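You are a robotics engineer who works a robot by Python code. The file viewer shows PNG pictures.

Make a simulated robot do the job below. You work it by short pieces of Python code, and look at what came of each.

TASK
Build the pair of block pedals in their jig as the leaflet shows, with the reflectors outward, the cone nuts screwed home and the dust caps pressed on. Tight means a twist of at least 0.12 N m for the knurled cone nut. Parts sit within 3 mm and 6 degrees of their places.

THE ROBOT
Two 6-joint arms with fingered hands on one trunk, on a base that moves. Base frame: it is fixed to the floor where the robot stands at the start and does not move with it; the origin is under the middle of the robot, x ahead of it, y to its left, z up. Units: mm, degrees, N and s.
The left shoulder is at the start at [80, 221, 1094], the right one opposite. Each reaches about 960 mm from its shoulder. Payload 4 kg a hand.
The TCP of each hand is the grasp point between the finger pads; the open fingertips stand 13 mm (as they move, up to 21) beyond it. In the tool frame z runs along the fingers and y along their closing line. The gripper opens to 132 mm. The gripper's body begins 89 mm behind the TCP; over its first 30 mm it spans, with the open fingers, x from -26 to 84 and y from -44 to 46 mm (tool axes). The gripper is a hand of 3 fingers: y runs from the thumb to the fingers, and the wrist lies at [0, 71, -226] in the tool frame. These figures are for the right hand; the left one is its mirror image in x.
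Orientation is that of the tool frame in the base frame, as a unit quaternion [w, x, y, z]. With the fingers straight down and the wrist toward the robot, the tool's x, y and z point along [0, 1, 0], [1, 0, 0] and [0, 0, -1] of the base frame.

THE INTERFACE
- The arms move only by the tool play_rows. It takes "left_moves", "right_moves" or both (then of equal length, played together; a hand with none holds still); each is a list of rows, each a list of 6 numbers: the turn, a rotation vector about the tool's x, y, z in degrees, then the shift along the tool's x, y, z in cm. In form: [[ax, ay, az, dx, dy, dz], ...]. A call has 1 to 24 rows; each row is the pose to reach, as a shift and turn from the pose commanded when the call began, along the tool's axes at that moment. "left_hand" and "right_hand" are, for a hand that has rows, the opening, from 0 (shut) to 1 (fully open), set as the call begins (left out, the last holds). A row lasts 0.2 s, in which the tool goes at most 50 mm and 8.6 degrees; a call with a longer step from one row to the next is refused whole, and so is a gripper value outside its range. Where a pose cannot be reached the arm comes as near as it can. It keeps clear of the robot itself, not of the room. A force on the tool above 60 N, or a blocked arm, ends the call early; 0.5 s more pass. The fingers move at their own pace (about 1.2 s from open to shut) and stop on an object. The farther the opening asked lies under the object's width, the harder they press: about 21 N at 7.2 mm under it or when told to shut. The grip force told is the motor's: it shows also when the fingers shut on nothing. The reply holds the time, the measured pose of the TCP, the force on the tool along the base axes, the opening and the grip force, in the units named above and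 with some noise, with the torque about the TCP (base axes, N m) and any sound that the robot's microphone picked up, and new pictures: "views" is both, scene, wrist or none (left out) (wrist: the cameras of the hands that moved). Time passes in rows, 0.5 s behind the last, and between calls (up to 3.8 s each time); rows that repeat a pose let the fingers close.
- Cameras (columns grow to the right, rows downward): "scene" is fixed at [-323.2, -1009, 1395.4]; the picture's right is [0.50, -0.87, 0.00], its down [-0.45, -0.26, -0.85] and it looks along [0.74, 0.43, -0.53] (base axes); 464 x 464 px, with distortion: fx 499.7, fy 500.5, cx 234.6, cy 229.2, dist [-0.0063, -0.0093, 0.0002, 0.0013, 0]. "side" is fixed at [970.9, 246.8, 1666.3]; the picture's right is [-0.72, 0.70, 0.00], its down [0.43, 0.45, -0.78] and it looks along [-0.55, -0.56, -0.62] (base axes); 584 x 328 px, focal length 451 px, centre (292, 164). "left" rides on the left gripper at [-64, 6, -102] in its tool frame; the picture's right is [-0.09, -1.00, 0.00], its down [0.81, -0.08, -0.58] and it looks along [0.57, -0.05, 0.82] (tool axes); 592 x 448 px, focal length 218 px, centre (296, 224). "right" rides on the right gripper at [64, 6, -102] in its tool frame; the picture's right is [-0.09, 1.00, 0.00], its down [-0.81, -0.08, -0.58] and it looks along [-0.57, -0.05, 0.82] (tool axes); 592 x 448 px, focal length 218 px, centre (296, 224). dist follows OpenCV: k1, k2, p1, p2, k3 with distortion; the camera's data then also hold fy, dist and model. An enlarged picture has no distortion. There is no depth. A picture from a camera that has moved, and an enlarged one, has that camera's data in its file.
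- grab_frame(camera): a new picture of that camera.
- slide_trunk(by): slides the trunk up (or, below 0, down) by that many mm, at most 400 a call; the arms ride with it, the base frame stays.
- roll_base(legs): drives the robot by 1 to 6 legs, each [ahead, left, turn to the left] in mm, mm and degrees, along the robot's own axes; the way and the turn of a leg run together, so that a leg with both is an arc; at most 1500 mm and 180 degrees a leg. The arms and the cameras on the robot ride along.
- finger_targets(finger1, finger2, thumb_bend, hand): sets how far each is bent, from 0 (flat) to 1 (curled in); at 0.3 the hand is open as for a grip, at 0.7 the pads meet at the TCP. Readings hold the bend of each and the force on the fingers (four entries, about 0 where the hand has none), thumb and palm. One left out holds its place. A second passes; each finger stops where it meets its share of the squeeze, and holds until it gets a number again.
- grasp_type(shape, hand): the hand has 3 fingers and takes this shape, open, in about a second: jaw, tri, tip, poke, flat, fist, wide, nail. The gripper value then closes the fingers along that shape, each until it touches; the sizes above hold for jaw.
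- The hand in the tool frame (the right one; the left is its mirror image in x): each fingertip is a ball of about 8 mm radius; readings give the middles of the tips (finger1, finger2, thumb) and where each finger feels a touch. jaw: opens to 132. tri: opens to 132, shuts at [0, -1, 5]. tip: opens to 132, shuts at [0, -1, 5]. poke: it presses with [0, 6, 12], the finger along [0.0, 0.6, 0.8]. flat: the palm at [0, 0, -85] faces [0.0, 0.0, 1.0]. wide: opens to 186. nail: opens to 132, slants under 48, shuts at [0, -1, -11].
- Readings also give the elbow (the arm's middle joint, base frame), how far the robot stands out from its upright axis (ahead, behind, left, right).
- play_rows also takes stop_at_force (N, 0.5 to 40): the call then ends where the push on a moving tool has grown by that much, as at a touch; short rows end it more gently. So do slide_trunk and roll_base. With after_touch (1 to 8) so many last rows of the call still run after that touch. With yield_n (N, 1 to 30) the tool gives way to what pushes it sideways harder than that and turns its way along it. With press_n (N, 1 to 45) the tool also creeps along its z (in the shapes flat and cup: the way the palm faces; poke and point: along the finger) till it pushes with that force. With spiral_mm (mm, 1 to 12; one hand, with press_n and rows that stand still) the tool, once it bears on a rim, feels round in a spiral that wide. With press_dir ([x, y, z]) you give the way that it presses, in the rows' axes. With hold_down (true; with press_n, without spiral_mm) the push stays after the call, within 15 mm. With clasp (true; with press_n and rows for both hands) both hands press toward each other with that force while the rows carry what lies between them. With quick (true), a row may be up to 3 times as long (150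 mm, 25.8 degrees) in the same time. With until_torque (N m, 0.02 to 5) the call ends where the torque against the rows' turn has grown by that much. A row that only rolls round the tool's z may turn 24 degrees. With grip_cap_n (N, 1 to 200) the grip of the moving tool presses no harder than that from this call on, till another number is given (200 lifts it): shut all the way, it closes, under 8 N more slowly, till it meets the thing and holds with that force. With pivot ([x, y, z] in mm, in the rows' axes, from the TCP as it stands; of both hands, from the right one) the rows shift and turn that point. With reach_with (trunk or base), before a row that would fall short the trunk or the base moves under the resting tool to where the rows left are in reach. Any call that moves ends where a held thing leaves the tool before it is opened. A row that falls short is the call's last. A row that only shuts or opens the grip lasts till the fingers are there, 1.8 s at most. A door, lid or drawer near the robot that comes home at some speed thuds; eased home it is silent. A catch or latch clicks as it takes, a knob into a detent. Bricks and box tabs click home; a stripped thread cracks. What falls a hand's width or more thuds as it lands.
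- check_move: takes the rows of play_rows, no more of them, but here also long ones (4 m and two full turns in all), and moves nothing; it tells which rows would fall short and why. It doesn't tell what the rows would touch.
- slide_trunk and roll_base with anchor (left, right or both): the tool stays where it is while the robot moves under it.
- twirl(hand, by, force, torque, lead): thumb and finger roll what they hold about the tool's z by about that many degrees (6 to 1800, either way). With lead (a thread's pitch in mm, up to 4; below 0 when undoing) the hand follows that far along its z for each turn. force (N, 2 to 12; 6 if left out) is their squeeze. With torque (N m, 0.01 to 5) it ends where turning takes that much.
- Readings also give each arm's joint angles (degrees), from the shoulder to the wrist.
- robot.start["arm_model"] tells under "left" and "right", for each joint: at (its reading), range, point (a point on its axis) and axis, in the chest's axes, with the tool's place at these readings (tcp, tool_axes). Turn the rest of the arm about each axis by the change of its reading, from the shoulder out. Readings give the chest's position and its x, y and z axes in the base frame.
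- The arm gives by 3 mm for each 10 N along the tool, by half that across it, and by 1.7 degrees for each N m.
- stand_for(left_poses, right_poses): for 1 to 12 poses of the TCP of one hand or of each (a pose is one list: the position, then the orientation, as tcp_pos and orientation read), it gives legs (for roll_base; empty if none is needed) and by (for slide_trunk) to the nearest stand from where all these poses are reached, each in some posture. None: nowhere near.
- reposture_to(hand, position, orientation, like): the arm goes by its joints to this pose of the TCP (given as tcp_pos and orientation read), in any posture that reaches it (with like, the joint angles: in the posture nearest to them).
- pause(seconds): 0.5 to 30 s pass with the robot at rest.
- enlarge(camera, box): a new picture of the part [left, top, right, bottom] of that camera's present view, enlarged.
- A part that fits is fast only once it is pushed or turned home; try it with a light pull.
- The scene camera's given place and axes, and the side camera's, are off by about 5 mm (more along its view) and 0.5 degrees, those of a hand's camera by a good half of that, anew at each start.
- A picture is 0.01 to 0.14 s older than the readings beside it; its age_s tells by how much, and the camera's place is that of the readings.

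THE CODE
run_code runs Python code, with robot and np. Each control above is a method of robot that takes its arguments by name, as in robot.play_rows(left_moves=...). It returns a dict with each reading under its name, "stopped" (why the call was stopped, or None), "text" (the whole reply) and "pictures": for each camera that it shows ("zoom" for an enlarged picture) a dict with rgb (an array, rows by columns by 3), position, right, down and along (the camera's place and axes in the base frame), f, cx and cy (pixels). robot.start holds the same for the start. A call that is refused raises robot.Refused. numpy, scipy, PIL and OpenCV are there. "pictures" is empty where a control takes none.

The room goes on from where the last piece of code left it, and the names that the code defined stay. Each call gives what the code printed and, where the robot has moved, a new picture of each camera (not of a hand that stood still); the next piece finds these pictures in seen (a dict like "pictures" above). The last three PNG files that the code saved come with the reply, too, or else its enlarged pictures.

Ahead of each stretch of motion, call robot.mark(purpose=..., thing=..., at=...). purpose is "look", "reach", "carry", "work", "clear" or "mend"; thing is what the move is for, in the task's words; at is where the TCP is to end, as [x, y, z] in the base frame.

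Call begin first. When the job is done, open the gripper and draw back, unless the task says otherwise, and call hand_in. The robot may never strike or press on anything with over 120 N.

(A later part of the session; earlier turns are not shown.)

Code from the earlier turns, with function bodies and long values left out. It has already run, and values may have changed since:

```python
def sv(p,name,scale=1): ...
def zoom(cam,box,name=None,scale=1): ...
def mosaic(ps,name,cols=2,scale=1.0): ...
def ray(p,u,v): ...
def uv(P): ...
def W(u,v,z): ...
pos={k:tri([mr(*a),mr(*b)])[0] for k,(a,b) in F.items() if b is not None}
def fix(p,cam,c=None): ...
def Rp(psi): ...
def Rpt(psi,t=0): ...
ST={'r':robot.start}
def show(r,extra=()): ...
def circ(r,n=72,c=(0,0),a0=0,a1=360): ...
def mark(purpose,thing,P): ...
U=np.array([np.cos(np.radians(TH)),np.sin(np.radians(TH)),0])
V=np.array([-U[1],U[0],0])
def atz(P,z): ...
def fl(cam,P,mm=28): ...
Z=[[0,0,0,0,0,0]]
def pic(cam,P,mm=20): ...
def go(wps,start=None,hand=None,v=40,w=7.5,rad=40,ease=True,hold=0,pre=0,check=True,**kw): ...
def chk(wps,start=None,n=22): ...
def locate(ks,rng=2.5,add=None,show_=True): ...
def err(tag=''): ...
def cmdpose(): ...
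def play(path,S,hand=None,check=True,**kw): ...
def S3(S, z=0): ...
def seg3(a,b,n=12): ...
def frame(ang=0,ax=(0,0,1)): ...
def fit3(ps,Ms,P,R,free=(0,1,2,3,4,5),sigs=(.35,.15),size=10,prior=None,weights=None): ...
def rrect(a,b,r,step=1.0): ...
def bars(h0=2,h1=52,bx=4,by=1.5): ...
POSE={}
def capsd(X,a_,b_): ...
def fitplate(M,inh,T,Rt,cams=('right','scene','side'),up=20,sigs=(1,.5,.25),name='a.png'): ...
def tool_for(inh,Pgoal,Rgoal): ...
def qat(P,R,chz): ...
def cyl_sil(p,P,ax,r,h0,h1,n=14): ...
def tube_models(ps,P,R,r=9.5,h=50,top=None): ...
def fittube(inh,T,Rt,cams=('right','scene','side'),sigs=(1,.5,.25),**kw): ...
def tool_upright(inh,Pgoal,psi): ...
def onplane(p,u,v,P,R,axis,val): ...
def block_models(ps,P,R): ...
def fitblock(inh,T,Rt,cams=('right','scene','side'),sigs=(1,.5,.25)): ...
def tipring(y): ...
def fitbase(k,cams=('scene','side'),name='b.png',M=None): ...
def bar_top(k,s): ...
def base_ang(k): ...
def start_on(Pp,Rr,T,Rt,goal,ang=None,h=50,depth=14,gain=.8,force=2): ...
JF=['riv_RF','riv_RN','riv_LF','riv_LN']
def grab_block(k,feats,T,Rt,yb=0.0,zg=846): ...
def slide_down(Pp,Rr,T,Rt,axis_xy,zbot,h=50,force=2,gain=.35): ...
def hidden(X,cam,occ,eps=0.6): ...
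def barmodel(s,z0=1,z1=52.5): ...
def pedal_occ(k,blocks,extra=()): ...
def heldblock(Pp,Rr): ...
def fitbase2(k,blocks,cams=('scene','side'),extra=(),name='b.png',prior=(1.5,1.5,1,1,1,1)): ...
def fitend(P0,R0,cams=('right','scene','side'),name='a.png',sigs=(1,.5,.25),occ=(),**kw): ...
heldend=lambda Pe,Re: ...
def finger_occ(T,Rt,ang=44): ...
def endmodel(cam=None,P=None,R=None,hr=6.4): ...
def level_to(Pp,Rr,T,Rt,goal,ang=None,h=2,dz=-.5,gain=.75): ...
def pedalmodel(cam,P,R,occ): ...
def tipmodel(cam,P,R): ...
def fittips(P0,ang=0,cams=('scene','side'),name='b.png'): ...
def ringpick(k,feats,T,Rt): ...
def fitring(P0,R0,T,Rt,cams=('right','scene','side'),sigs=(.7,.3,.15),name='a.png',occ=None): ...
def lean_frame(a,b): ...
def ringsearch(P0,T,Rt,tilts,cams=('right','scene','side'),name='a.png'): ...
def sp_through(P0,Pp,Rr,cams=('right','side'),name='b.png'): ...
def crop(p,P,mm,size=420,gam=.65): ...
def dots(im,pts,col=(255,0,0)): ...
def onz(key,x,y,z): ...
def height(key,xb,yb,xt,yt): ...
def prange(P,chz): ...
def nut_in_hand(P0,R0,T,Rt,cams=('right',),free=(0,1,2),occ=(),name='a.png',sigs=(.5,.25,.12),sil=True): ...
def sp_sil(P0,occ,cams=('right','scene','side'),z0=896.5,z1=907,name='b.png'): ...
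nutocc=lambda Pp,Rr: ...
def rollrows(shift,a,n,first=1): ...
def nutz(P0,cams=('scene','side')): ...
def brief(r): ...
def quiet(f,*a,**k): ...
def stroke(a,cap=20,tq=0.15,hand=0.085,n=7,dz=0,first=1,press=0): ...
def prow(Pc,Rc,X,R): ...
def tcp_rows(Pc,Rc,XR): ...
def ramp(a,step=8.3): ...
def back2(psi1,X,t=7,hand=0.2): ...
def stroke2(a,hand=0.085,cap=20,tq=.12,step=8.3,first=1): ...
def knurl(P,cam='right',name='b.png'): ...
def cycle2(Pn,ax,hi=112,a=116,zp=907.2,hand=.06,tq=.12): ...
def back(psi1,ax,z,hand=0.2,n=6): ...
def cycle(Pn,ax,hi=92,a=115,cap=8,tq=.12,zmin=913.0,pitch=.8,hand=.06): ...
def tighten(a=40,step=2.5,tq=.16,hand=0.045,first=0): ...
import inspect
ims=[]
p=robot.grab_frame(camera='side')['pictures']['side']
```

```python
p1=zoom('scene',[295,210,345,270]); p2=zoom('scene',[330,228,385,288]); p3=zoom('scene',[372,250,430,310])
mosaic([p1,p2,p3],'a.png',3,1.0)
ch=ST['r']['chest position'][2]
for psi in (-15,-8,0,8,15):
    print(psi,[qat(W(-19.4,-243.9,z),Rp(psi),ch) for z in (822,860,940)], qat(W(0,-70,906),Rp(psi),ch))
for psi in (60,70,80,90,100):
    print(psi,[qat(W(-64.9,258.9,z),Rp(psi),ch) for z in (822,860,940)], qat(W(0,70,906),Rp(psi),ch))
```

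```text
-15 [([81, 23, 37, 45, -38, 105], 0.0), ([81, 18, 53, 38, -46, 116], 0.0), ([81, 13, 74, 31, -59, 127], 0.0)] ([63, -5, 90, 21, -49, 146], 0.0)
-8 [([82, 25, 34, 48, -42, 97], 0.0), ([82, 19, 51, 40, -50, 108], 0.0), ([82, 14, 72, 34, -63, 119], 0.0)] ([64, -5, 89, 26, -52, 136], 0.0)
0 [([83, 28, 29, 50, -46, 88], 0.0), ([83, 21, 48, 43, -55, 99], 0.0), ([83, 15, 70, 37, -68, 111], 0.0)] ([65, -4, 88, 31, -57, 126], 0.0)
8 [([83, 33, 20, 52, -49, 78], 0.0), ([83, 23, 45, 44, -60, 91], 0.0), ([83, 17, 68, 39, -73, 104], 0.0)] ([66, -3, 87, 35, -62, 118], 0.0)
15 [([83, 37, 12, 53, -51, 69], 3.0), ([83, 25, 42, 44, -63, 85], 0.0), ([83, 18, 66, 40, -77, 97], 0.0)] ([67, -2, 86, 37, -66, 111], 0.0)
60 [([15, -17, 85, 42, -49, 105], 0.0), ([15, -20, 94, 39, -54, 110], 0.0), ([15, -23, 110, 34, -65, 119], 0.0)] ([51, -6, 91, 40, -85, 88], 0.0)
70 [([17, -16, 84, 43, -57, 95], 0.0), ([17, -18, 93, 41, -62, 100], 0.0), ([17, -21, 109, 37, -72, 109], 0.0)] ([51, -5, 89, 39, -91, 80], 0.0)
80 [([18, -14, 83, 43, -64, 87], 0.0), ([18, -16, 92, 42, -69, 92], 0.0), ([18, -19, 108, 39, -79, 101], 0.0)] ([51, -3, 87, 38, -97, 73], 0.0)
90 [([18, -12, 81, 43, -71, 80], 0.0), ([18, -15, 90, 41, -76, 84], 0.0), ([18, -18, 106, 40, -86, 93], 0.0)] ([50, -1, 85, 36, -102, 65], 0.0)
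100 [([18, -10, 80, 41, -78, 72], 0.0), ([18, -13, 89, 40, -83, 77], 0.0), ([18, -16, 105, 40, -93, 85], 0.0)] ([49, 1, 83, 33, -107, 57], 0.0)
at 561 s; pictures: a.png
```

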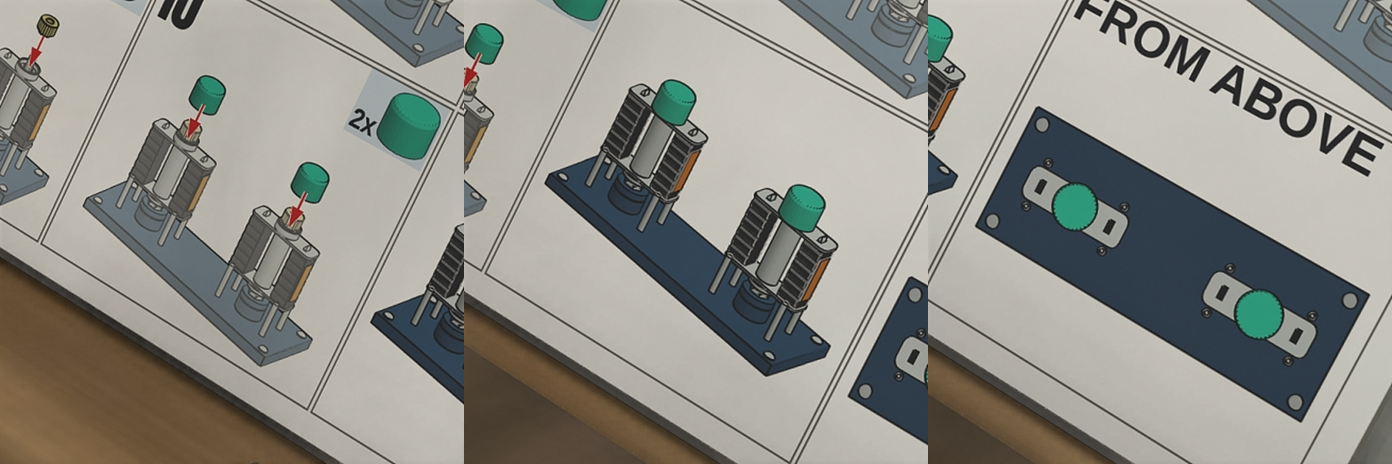

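```python
ps=fix(robot.grab_frame(camera='scene')['pictures']['scene'],'scene')
def onz(p,x,y,z):
    d=ray(p,x,y); d=d if np.ndim(d)==1 else d[0]; return p['position']+d*(z-p['position'][2])/d[2]
for x,y in [(503,668),(525,660),(540,699),(563,690),(596,625),(617,615),(481,632)]:
    print((x,y),uv(onz(ps,x/2,y/2,812)))
mark('clear','cone nut',W(3,-70,945))
r=show(robot.play_rows(right_moves=Z*2,right_hand=0.22))
S=cmdpose()
goal=W(-20.5,-243.9,868)
wps=[(W(3.0,-69.5,948),Rpt(25,5),14),(W(-14,-215,935),Rp(2),45),(goal,Rp(-4))]
print(chk(wps,S))
```

```text
(503, 668) [-534.81 -235.57  812.  ]
(525, 660) [-534.81 -235.57  812.  ]
(540, 699) [-534.81 -235.57  812.  ]
(563, 690) [-534.81 -235.57  812.  ]
(596, 625) [-534.81 -235.57  812.  ]
(617, 615) [-534.81 -235.57  812.  ]
(481, 632) [-534.81 -235.57  812.  ]
t 562.4 stop None | uvz [  2.85 -69.49 909.4 ] psi 28.97 tilt uv [-6.16 -3.43] | F [ 0.82  0.88 -0.3 ] T [0.02, 0.01, 0.0]
   gap 28.4 grip 0.0 tips [[12.0, 21.9, 5.4], [-12.2, 23.0, 5.4], [-0.1, -23.8, 3.8]] ff [0.0, 0.0, 0.0, 0.0, 0.0, 0.0] q [63.9, 1.9, 0.0, 84.2, 31.9, -76.2, 104.4] chest z 1579.2
   > right_mean force: [0.03, 0.34, -0.18]
   > right joints allow a turn about the tool's z of: [50.0, -70.0]
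every row is in reach /7
at 562 s; pictures: scene, right, side
```

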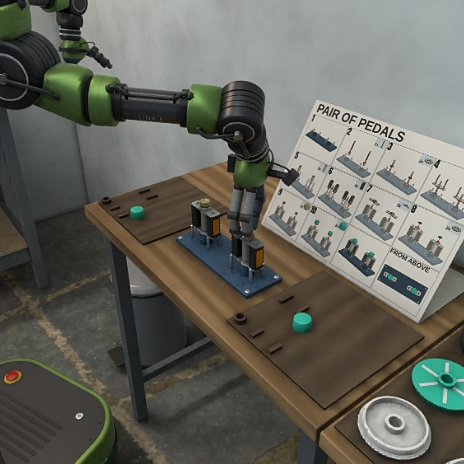

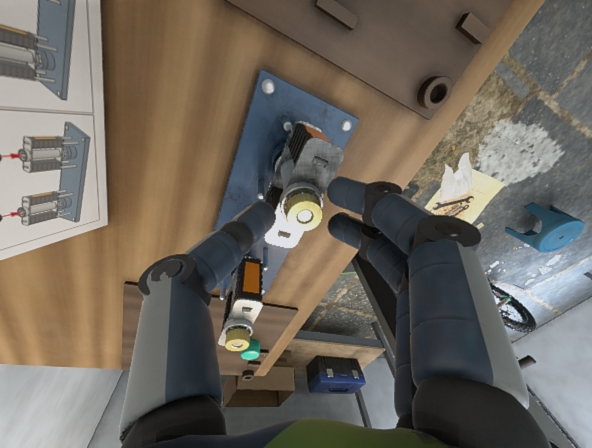

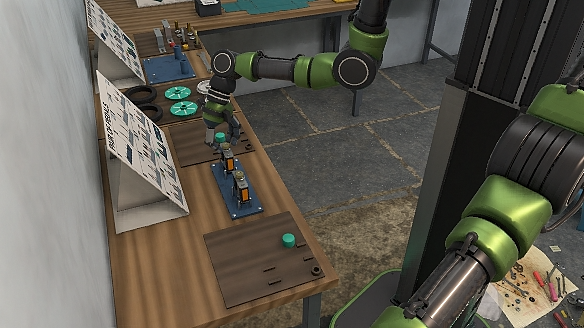

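```python
def onz(p,x,y,z):
    o,d=ray(p,x,y); return o+d*(z-o[2])/d[2]
for x,y in [(503,668),(525,660),(540,699),(563,690),(596,625),(617,615),(481,632)]:
    print((x,y),uv(onz(ps,x/2,y/2,812)))
print([k for k in POSE])
T,Rt=locate(JF); err('capR0');
```

```text
(503, 668) [-102.46 -210.13  812.  ]
(525, 660) [ -81.79 -213.96  812.  ]
(540, 699) [-101.1  -255.46  812.  ]
(563, 690) [ -79.77 -259.24  812.  ]
(596, 625) [  -4.   -218.18  812.  ]
(617, 615) [  20.02 -219.84  812.  ]
(481, 632) [ -89.7  -164.12  812.  ]
['inR', 'inL', 'plR', 'plL', 'endL', 'endR']
located [  2.05 -69.05 909.59] psi 29.08 tilt [-6.22 -3.51] corr [-0.79  0.63  0.04] res {'riv_RF': 0.07}
cmd [  2.94 -68.86 911.08] psi 29.36 tilt [-6.11 -3.46] | err uvz [-0.88 -0.19 -1.49] dq [ 0.03 -0.06 -0.16 -0.13  0.32  0.11]
at 562 s; pictures: scene, side, 2775_zoom.png, 2776_zoom.png, 2777_zoom.png
```

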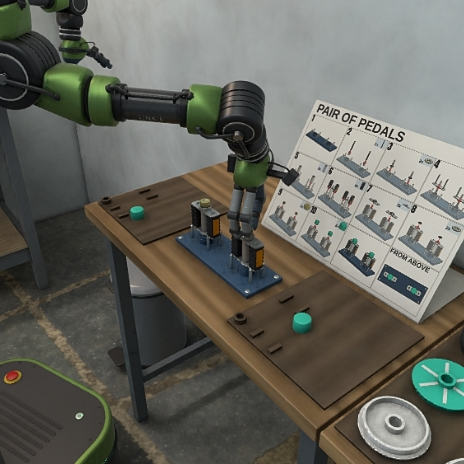

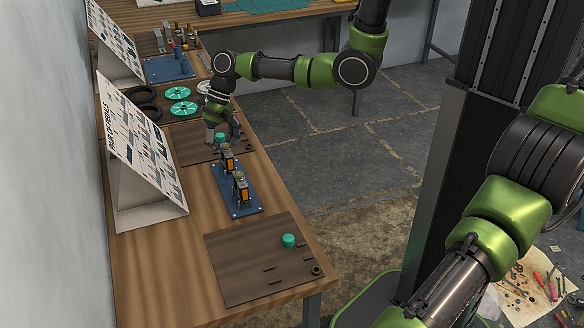

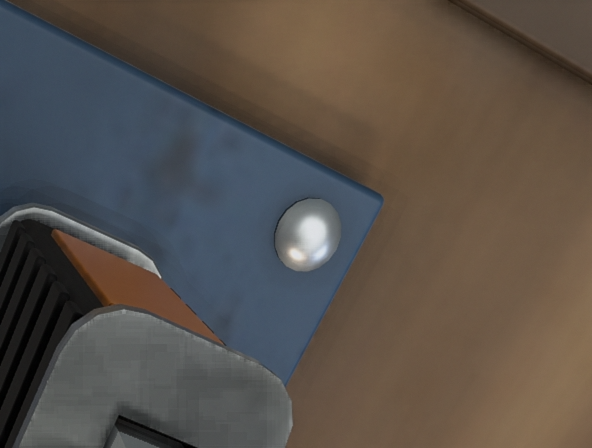

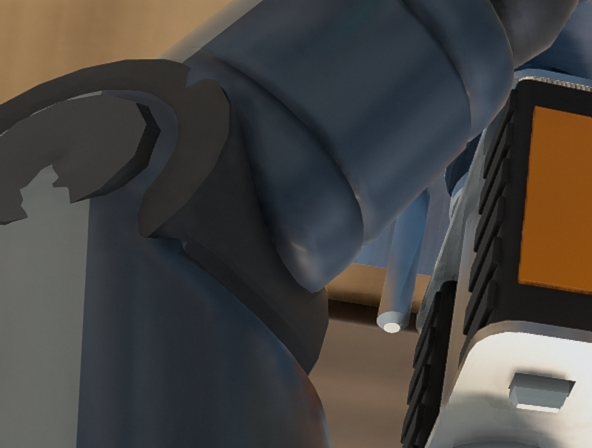

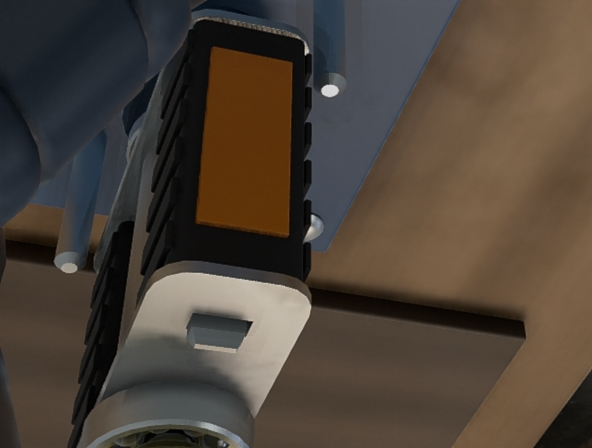

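```python
S=cmdpose()
goal=W(-17.9,-243.9,856)
wps=[(W(2.0,-70.0,950),Rpt(25,5),14),(W(-15,-232,925),Rp(0),45),(goal,Rp(-5))]
mark('reach','dust cap',W(-17.9,-243.9,826))
r=go(wps,start=S,hand=0.32,v=42)
T,Rt=locate(['capR']); err('capR1')
p=pic('right',pos['capR'],45); im,pr,ry=crop(p,pos['capR'],45,500); sv(dict(rgb=im),'b.png')
```

```text
t 565.3 stop None | uvz [ -18.08 -241.18  857.1 ] psi -5.10 tilt uv [-0.02  0.16] | F [-0.21  0.24  0.2 ] T [-0.01, 0.0, 0.0]
   gap 42.2 grip 0.1 tips [[12.3, 29.1, 4.2], [-12.1, 29.3, 5.3], [-0.4, -29.9, 3.5]] ff [0.0, 0.0, 0.0, 0.0, 0.1, 0.1] q [81.9, 19.2, 0.0, 50.8, 41.7, -52.1, 104.6] chest z 1579.2
   > right joints allow a turn about the tool's z of: [40.0, -40.0]
located [ -18.1  -241.08  857.29] psi -5.11 tilt [0.07 0.08] corr [-0.2   0.33  0.09] res {'capR': 0.03}
cmd [ -17.76 -243.9   855.34] psi -4.99 tilt [0.02 0.  ] | err uvz [-0.33  2.82  1.95] dq [-0.11 -0.79  1.56 -0.39 -0.49  0.88]
at 565 s; pictures: scene, right, side, b.png
```

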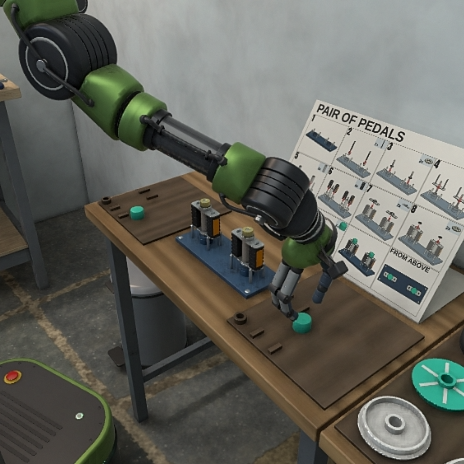

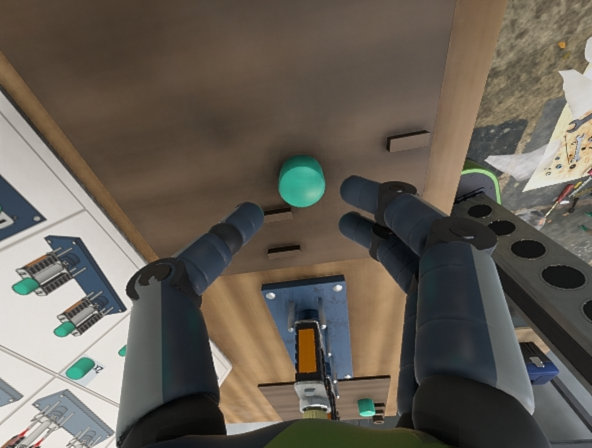

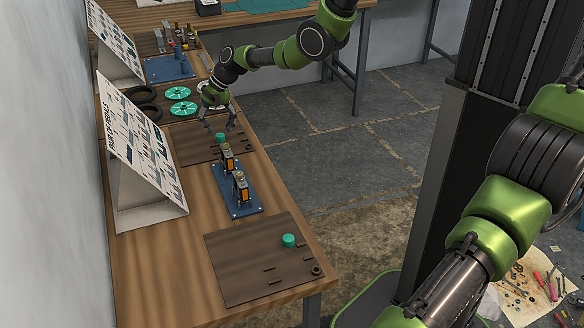

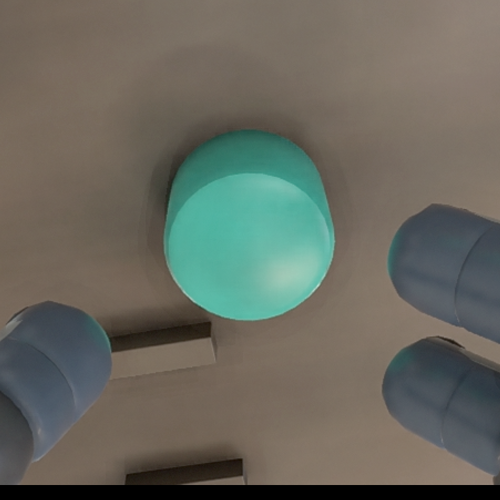

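```python
NUTP={}
for s,v_ in (('R',-70),('L',70)):
    Pp,Rr,_=nut_in_hand(W(0,v_,909),frame(0),T,Rt,cams=('scene','side'),free=(0,1,2),sigs=(.8,.4,.15),name='n%s.png'%s); NUTP[s]=Pp
G=pos['capR']-Rp(-5)@np.array([0,1.3,0]); G[2]=824.6
r=go([(G+np.array([0,0,14])+(G-T)*np.array([.1,.1,0]),Rp(-5),8),(G+(G-T)*np.array([.1,.1,0]),Rp(-5))],start=(T,Rt),v=14)
T,Rt=locate(['capR']); print('cap in tool',Rt.T@(pos['capR']-T))
```

```text
fit3 [  0.21 -69.45 908.73] lean [0. 0.] ang 0.00 scores [0.96 0.9 ]
  in tool [-172.66   -3.    -51.17] [1 1]
  fit3 [  0.08  70.03 908.95] lean [0. 0.] ang 0.00 scores [1.23 1.05]
  in tool [-311.57    9.55  -51.18] [1 1]
t 566.6 stop None | uvz [ -18.72 -247.95  822.7 ] psi -5.10 tilt uv [-0.02  0.16] | F [-0.48  0.12  0.8 ] T [-0.05, 0.01, 0.02]
   gap 42.2 grip 0.0 tips [[12.3, 29.1, 4.2], [-12.1, 29.3, 5.3], [-0.4, -29.9, 3.5]] ff [0.1, 0.0, 0.0, 0.0, 0.1, 0.0] q [82.3, 26.1, 0.0, 32.9, 48.7, -44.6, 93.8] chest z 1579.2
   > right joints allow a turn about the tool's z of: [40.0, -10.0]
located [ -18.52 -247.17  823.25] psi -5.06 tilt [0.03 0.1 ] corr [0.31 0.82 0.58] res {'capR': 0.08}
cap in tool [-3.21  1.14 -2.68]
at 567 s; pictures: scene, right, side, nR.png, nL.png
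```

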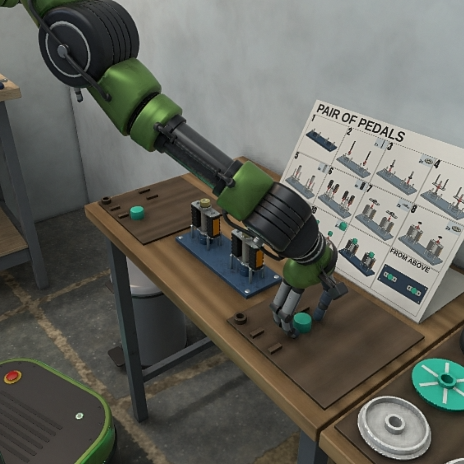

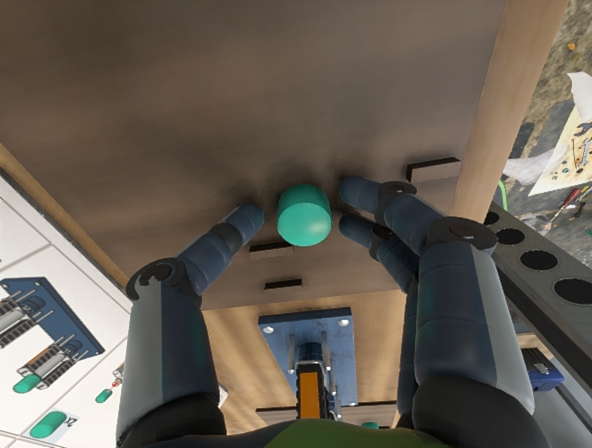

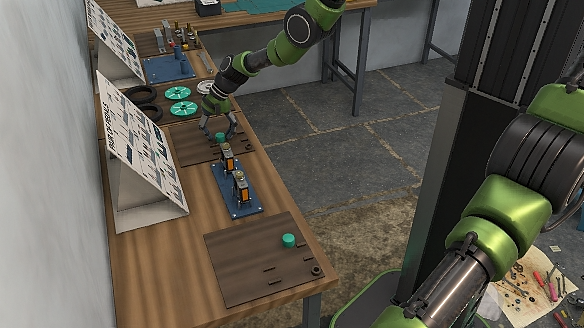

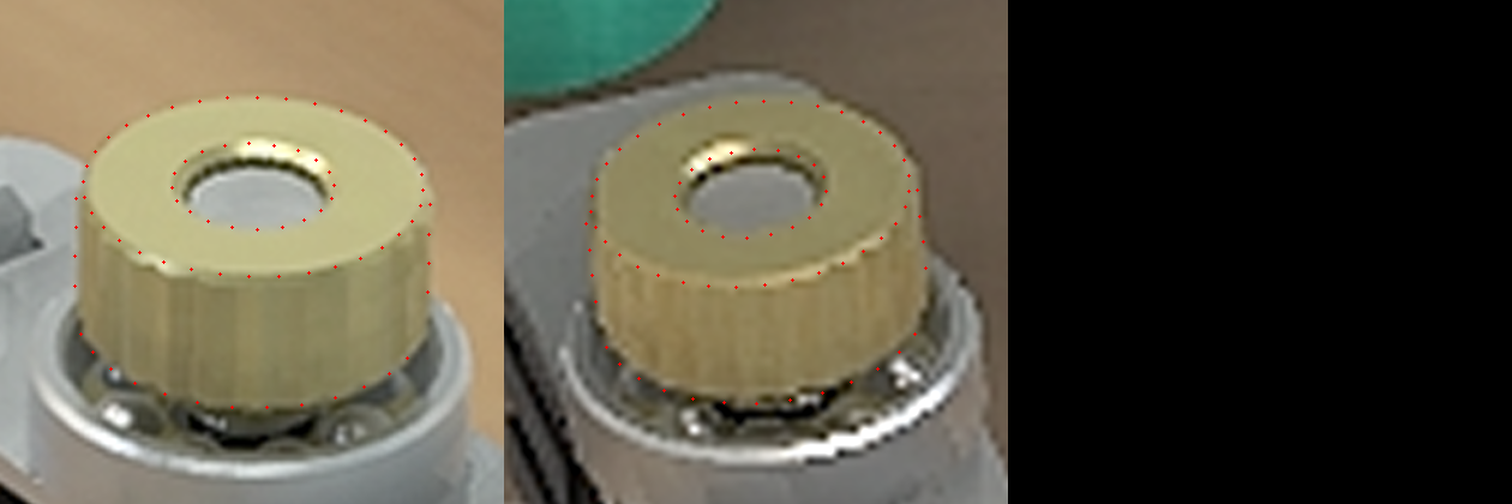

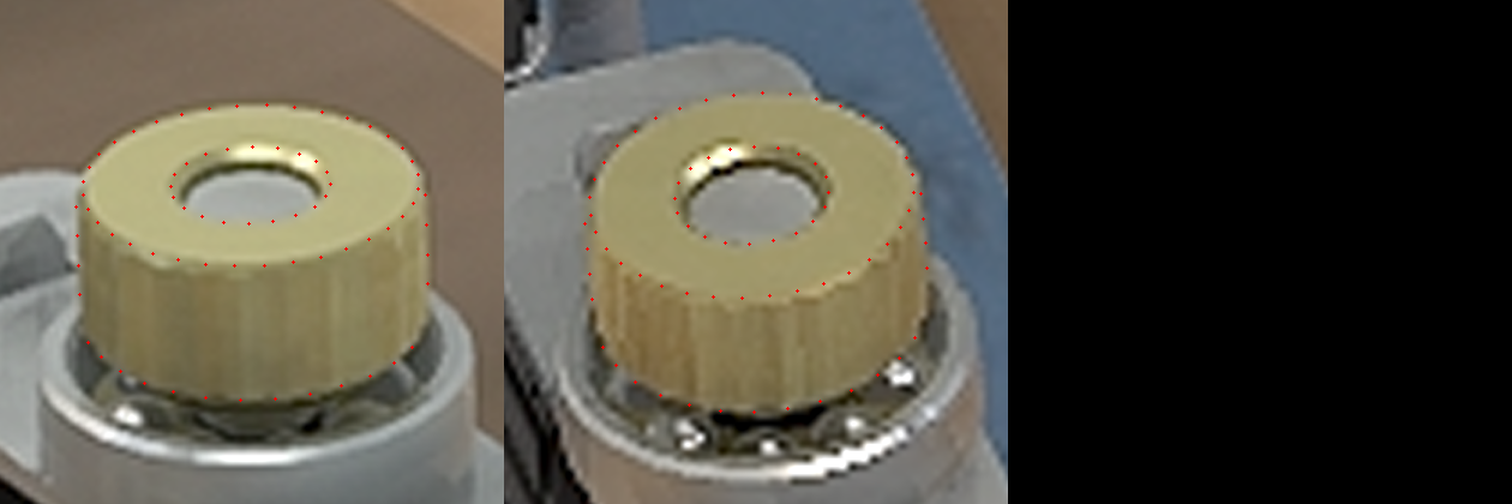

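```python
Pc,Rc=err('capR2')
G=pos['capR']-Rp(-5)@np.array([0,1.3,0]); G[2]=825.2
d=G-T
r=play([(T+d*.7,Rt),(T+d*1.1,Rt)],(T,Rt),hand=0.265)
T,Rt=locate(['capR']); print('cap in tool',Rt.T@(pos['capR']-T))
```

```text
cmd [ -17.73 -247.11  822.66] psi -4.87 tilt [-0.07 -0.09] | err uvz [-0.79 -0.06  0.59] dq [ 0.15 -0.18  0.42 -0.06 -0.27  0.32]
t 567.4 stop None | uvz [ -18.44 -244.47  825.2 ] psi -5.10 tilt uv [0.14 0.18] | F [0.42 0.28 0.1 ] T [0.02, 0.02, -0.02]
   gap 33.0 grip 0.1 tips [[11.7, 25.7, 4.8], [-11.9, 23.7, 5.3], [0.2, -24.3, 3.6]] ff [0.0, 0.0, 0.0, 0.0, 0.0, 0.1] q [82.0, 24.6, 0.0, 35.7, 47.7, -45.3, 95.4] chest z 1579.2
   > right joints allow a turn about the tool's z of: [40.0, -20.0]
located [ -17.49 -243.71  825.54] psi -4.96 tilt [0.03 0.09] corr [0.77 0.34 0.42] res {'capR': 0.07}
cap in tool [ 0.33  1.87 -0.39]
at 567 s; pictures: scene, right, side, 2817_zoom.png
```

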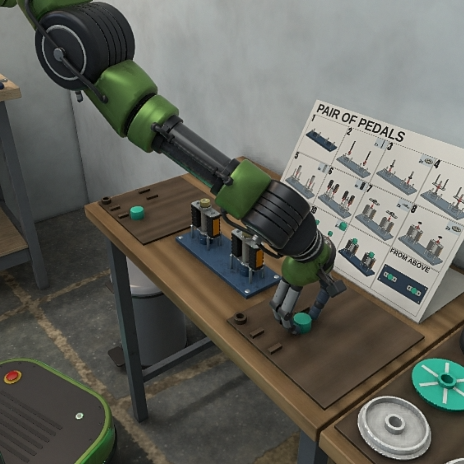

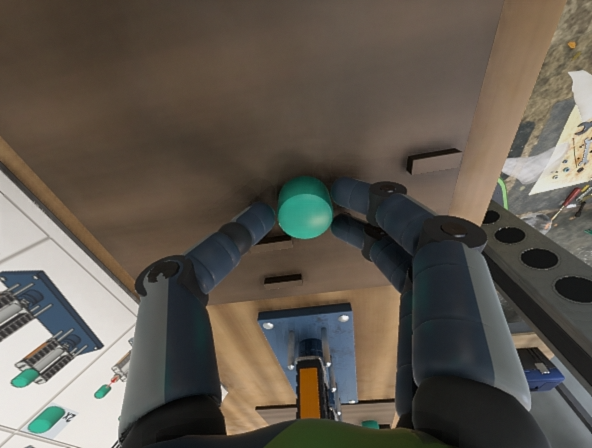

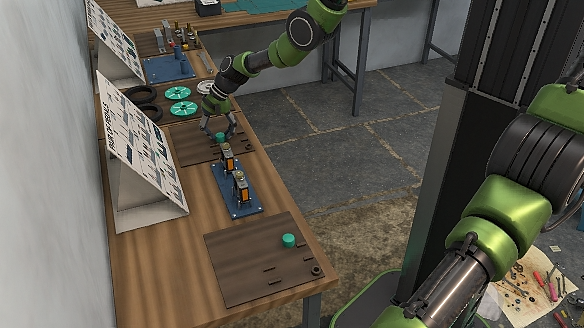

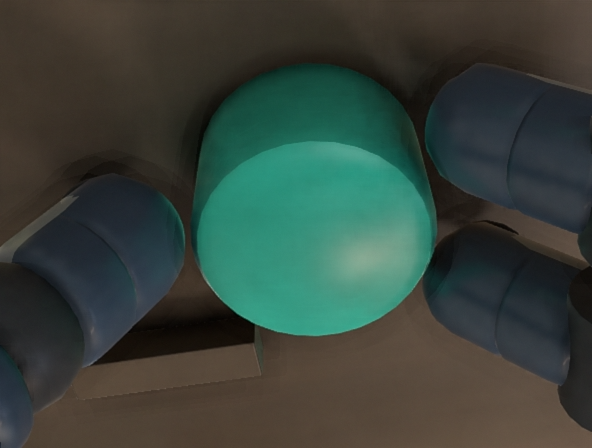

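```python
r=show(robot.play_rows(right_moves=Z*2,right_hand=0.135,grip_cap_n=20))
T,Rt=locate(['capR'])
CT=S3(circ(14.6,60))
inh0=(Rt.T@(pos['capR']-T),Rt.T@frame(0))
Pp,Rr,inh=fittube(inh0,T,Rt,cams=('right','scene'),sigs=(.6,.3,.15),r=15,h=20.3,top=CT)
```

```text
t 568.7 stop None | uvz [ -18.45 -244.69  825.1 ] psi -5.10 tilt uv [-0.02  0.16] | F [0.55 0.77 0.6 ] T [-0.05, -0.02, -0.01]
   gap 24.5 grip 18.9 tips [[11.4, 19.8, 4.7], [-11.5, 17.5, 3.1], [-0.3, -18.1, 2.9]] ff [9.1, 7.7, 0.0, 0.1, 16.4, 0.1] q [82.0, 24.7, 0.0, 35.7, 47.7, -45.3, 95.4] chest z 1579.2
   > right_mean force: [0.0, 0.05, 0.22]
   > right_touch: [[8.8, 14.4, 5.0], [-7.7, 13.4, 4.2], [0.9, -12.9, 3.4]]
   > right joints allow a turn about the tool's z of: [40.0, -20.0]
located [ -17.47 -244.78  824.91] psi -4.96 tilt [0.02 0.09] corr [ 0.49 -0.46 -0.11] res {'capR': 0.06}
  fit3 [ -19.64 -244.38  826.57] lean [-2.02 -2.34] ang -0.04 scores [0.73 0.9 ]
  in tool [-0.22  2.2  -1.66] bottom [ -18.92 -243.55  806.3 ]
at 569 s; pictures: scene, right, side, a.png
```

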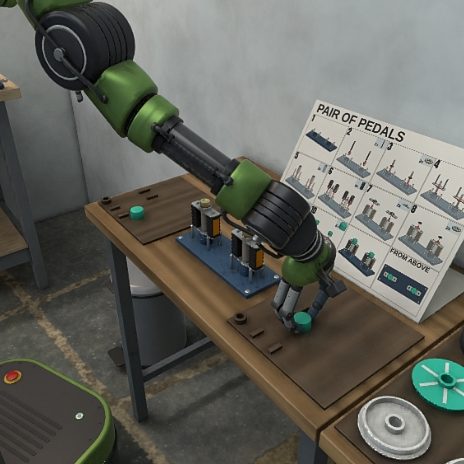

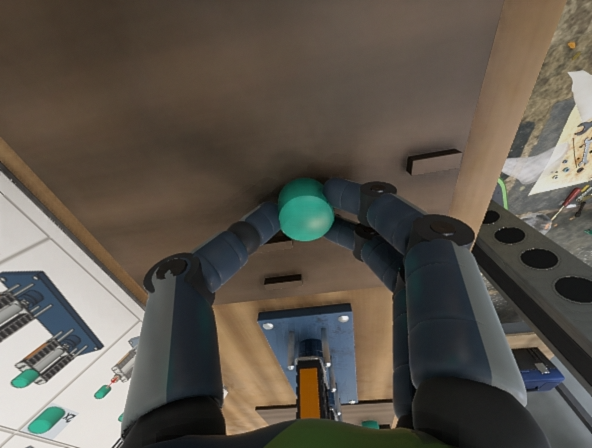

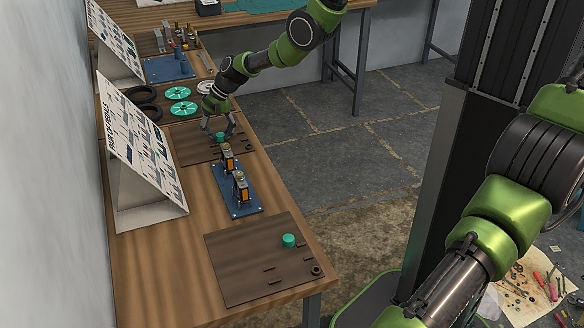

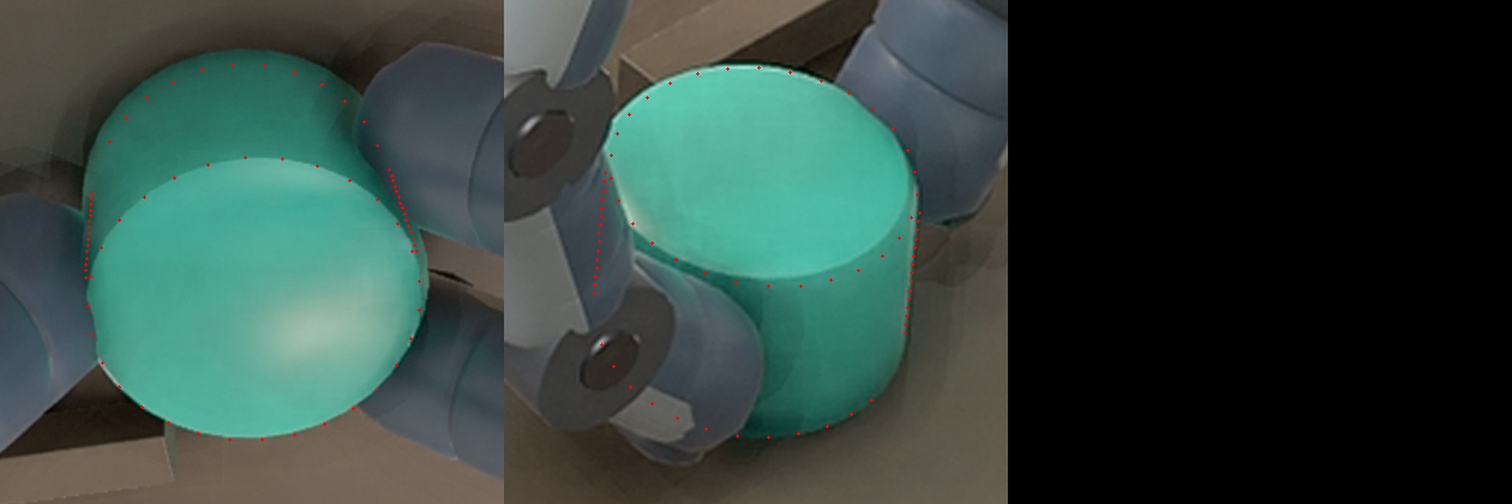

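```python
pp=[fl(c,pos['capL']-[0,0,10],24) for c in ('scene','side')]
ims=[]
def capdraw(p,P,R,par,mm=22,size=640):
    rt,rs,rb,h,ch=par
    im,pr,ry=crop(p,P-R[:,2]*10,mm,size)
    a=np.linspace(0,2*np.pi,48)
    C=lambda r,z: P+np.c_[r*np.cos(a),r*np.sin(a),np.full(len(a),z)]@R.T
    dots(im,pr(C(rt,0))); dots(im,pr(C(rb,-h)),(255,255,0)); dots(im,pr(C(rs,-ch)),(0,0,255))
    return im
par=(14.2,15,15,20.3,0.8)
mosaic([capdraw(p,pos['capL'],frame(0),par) for p in pp],'a.png',2,1.0)
ph=pic('right',pos['capR']-[0,0,10],24); ph2=fl('scene',pos['capR']-[0,0,10],24)
mosaic([capdraw(p,pos['capR'],frame(0),par) for p in (ph,ph2)],'b.png',2,1.0)
```

```text
at 569 s; pictures: a.png, b.png
```

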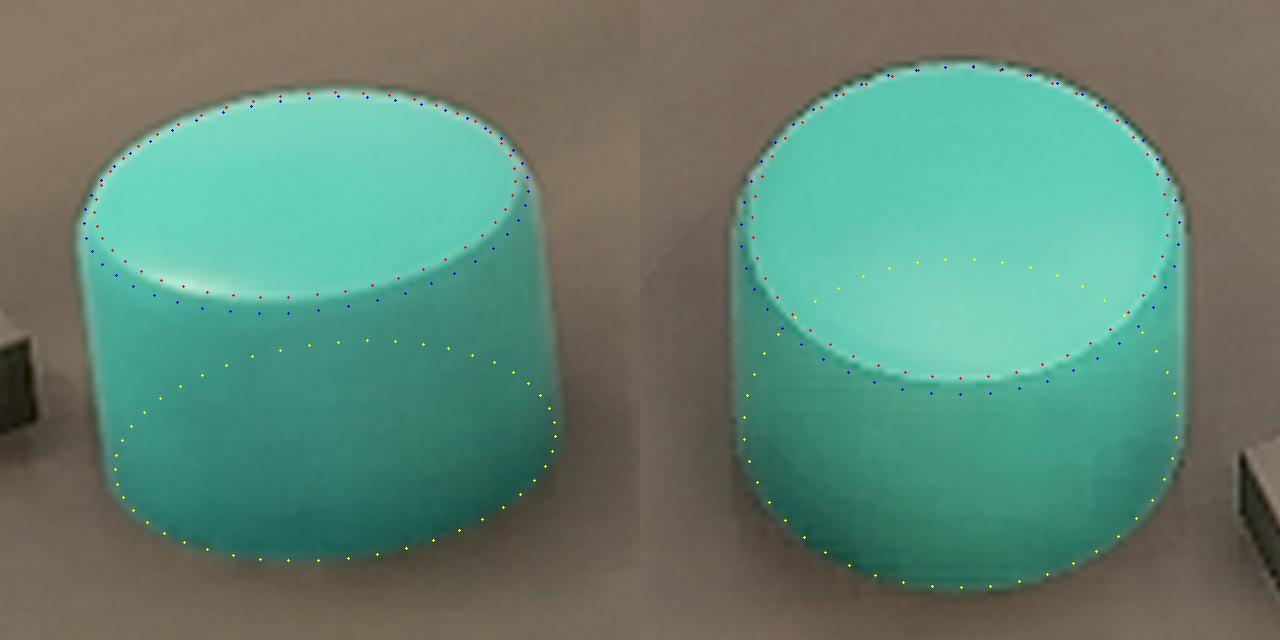

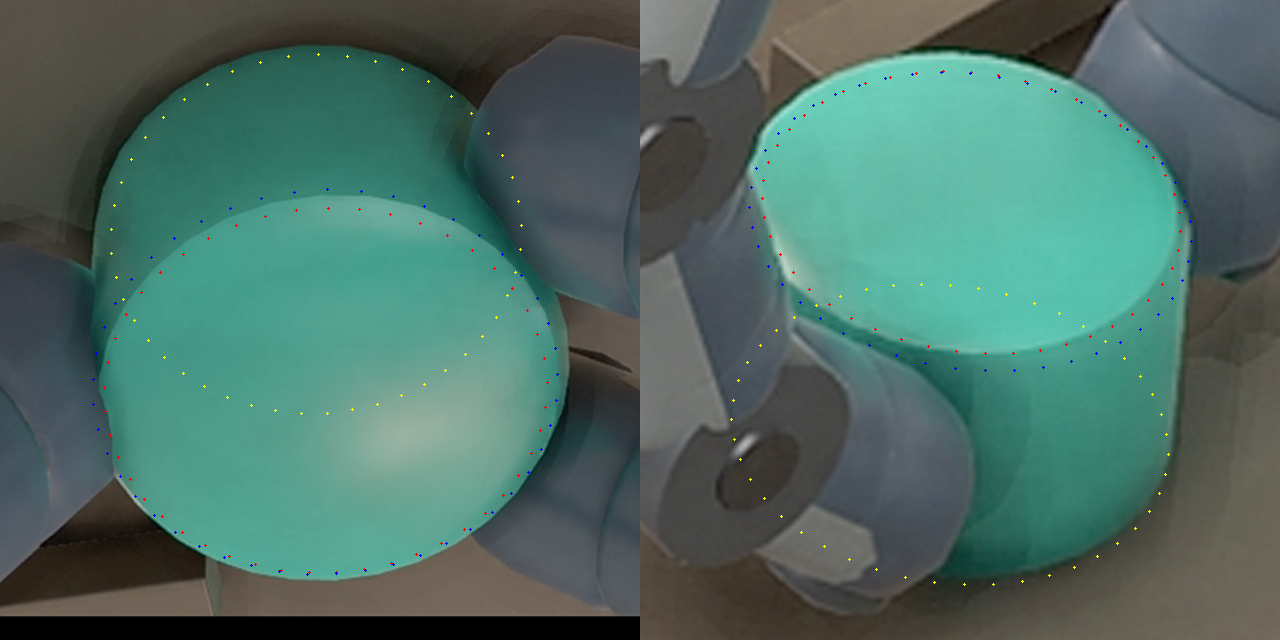

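```python
def capmodel(p,P,R,rt=14.6,rs=15.5,h=20.3,ch=.9):
    d=R.T@(p['position']-P); a=np.degrees(np.arctan2(d[1],d[0])); el=np.degrees(np.arctan2(d[2],np.hypot(d[0],d[1])))
    M=[S3(circ(rt,36,a0=a-75,a1=a+75))]
    if el>45: M.append(S3(circ(rs,36,a0=a+100,a1=a+260),-ch))
    else: M.append(S3(circ(rt,30,a0=a+125,a1=a+235)))
    for o,h0,h1 in cyl_sil(p,P,R[:,2],rs,-2,-h+1.5):
        o=R.T@o; M.append(seg3(o+[0,0,h0],o+[0,0,h1],14))
    M.append(S3(circ(rs-.1,36,a0=a-68,a1=a+68),-h))
    return np.vstack(M)
def fitcap(P0,R0,T=None,Rt=None,cams=('right','scene','side'),sigs=(.8,.4,.2),free=(0,1,2,3,4),name='a.png',occ=None,**kw):
    pp=[pic(c,P0-R0[:,2]*10,28) for c in cams]; Ms=[]; w=[]
    if occ is None: occ=finger_occ(T,Rt) if T is not None else ()
    for p in pp:
        M=capmodel(p,P0,R0); M2=M
        if len(occ):
            X=P0+M[:,:3]@R0.T; X2=X+(p['position']-X)/np.linalg.norm(p['position']-X,axis=1)[:,None]*2.5
            M2=M[~hidden(X2,p['position'],occ)]
        w.append(min(1,len(M2)/90)); Ms.append(M2 if len(M2)>5 else M)
    Pp,Rr,im=fit3(pp,Ms,P0,R0,free=free,sigs=sigs,size=14,weights=w,**kw); mosaic(im,name,3,1.2)
    print('  bottom',uv(Pp-20.3*Rr[:,2]),'w',np.round(w,2),'' if T is None else 'in tool %s'%(Rt.T@(Pp-T)))
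    return Pp,Rr,(None if T is None else (Rt.T@(Pp-T),Rt.T@Rr))
PL,RL,_=fitcap(pos['capL'],frame(0),cams=('scene','side'),name='b.png')
Pp,Rr,inh=fitcap(pos['capR']+[0,0,.5],frame(0),T,Rt,cams=('right','scene'))
```

```text
fit3 [-64.88 258.94 825.85] lean [ 0.07 -0.22] ang 0.00 scores [1.32 1.31]
  bottom [-64.91 259.02 805.55] w [1 1] 
  fit3 [ -20.04 -244.94  827.89] lean [ 1.72 -3.17] ang 0.05 scores [0.84 1.29]
  bottom [ -20.65 -243.82  807.63] w [1.   0.84] in tool [ 0.38  2.55 -2.98]
at 569 s; pictures: b.png, a.png
```

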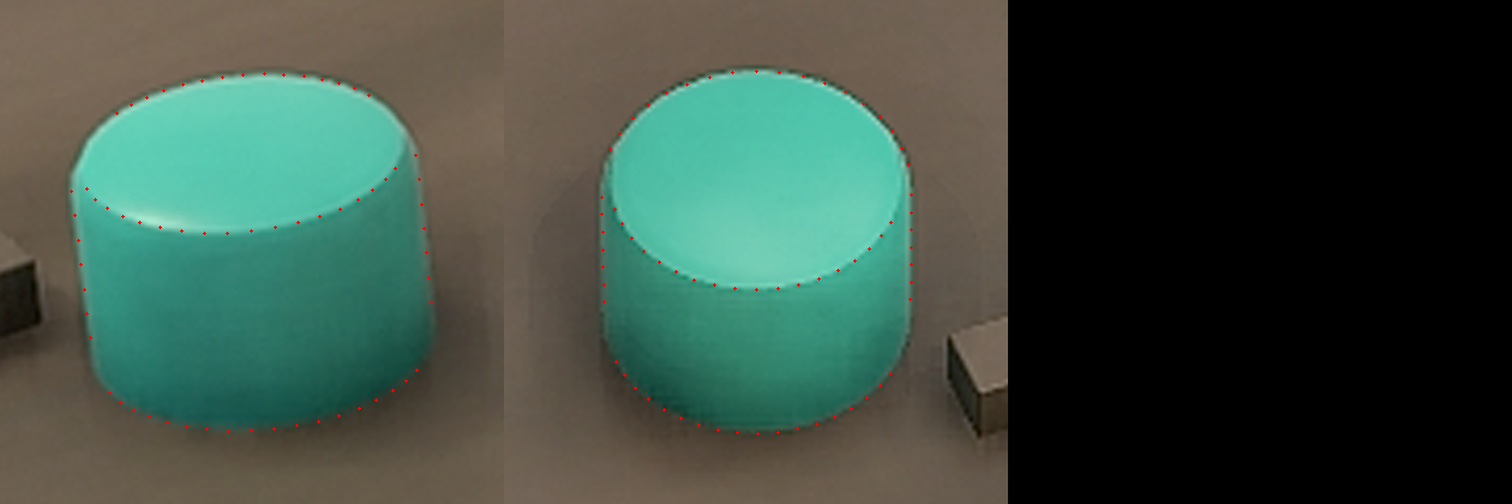

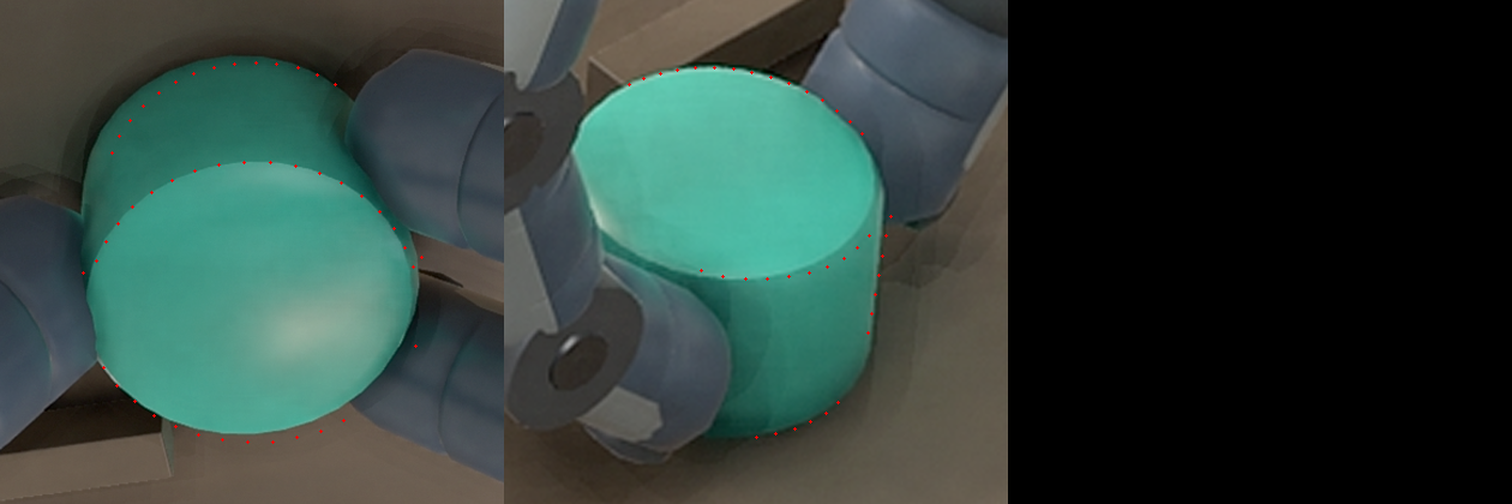

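```python
def capmodel(p,P,R,rt=14.55,rs=15.5,h=20.3,ch=2.5):
    d=R.T@(p['position']-P); a=np.degrees(np.arctan2(d[1],d[0])); el=np.degrees(np.arctan2(d[2],np.hypot(d[0],d[1])))
    M=[S3(circ(rt,36,a0=a-75,a1=a+75)),S3(circ(rt,30,a0=a+120,a1=a+240))]
    for o,h0,h1 in cyl_sil(p,P,R[:,2],rs,-3,-h+1.5):
        o=R.T@o; M.append(seg3(o+[0,0,h0],o+[0,0,h1],14))
    M.append(S3(circ(rs-.1,40,a0=a-72,a1=a+72),-h))
    return np.vstack(M)
T,Rt=locate(JF)
Pp,Rr,inh=fitcap(pos['capR']+[0,0,.5],frame(0),T,Rt,cams=('right','scene'))
Pp,Rr,inh=fitcap(Pp,Rr,T,Rt,cams=('right','scene'),sigs=(.4,.2,.1))
print(inh[1][:,2])
```

```text
located [ -17.9  -243.92  824.95] psi -5.00 tilt [0.02 0.08] corr [ 0.42  0.51 -0.07] res {'riv_RF': 0.15, 'riv_RN': 0.02, 'riv_LN': 0.15}
  fit3 [ -20.19 -243.98  827.28] lean [-2.19 -0.78] ang -0.01 scores [1.53 1.5 ]
  bottom [ -19.41 -243.71  807.  ] w [1.  0.9] in tool [ 0.26  2.27 -2.33]
  fit3 [ -20.17 -244.05  827.34] lean [-2.16 -0.73] ang -0.01 scores [1.35 1.47]
  bottom [ -19.4  -243.79  807.06] w [1.   0.88] in tool [ 0.33  2.25 -2.4 ]
[ 0.01  0.04 -1.  ]
at 569 s; pictures: a.png
```

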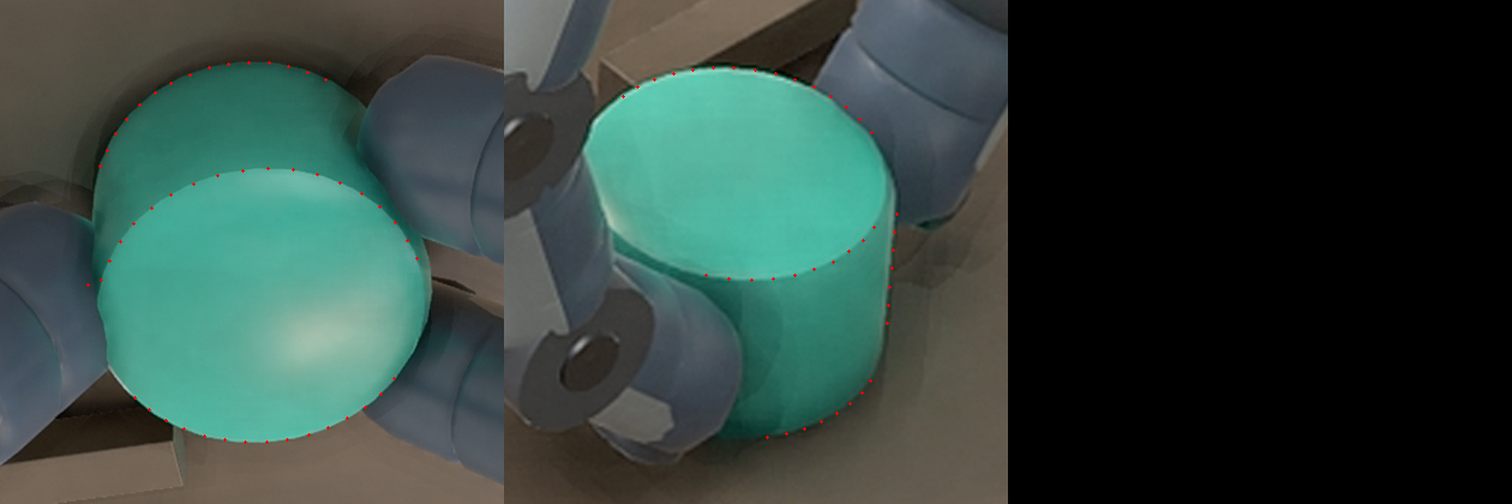

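```python
S=cmdpose()
Pg,Rg=tool_upright(inh,W(0.15,-69.6,935),8)
mark('carry','dust cap',Pg-[0,0,24])
wps=[(atz(S[0],875),S[1],25),(W(-8,-175,945),Rp(2),45),(atz(Pg,945),Rg,14),(Pg,Rg)]
r=go(wps,start=S,v=36,hold=1)
T,Rt=locate(JF+['capL']); err('capR3')
Pp,Rr,inh=fitcap(T+Rt@inh[0],Rt@inh[1],T,Rt,sigs=(.6,.3,.15))
```

```text
t 571.4 stop None | uvz [  2.75 -70.29 934.7 ] psi 8.08 tilt uv [-1.96 -1.13] | F [-0.9  0.6  0.3] T [0.01, 0.01, -0.01]
   gap 24.4 grip 18.6 tips [[11.4, 19.8, 4.7], [-11.5, 17.5, 3.1], [-0.3, -18.1, 2.9]] ff [9.2, 8.0, 0.1, 0.1, 16.0, 0.0] q [64.6, -3.0, 0.0, 92.7, 30.7, -65.9, 122.7] chest z 1579.2
   > right_touch: [[9.8, 15.5, 5.0], [-8.5, 13.9, 4.2], [0.9, -13.4, 3.1]]
   > right joints allow a turn about the tool's z of: [30.0, -80.0]
located [  2.5  -69.22 933.48] psi 8.05 tilt [-1.97 -1.16] corr [ 0.01  0.91 -1.06] res {'riv_RF': 0.03, 'riv_RN': 0.07, 'riv_LF': 0.07, 'riv_LN': 0.03, 'capL': 0.09}
cmd [  2.39 -69.04 932.56] psi 7.96 tilt [-1.92 -1.14] | err uvz [ 0.11 -0.17  0.92] dq [-0.01  0.04  0.12 -0.07 -0.2   0.03]
  fit3 [  0.53 -69.98 935.98] lean [0.11 0.22] ang 13.07 scores [1.17 1.29 1.34]
  bottom [  0.49 -70.05 915.68] w [1.  0.9 1. ] in tool [ 0.51  2.14 -2.42]
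at 571 s; pictures: scene, right, side, a.png
```

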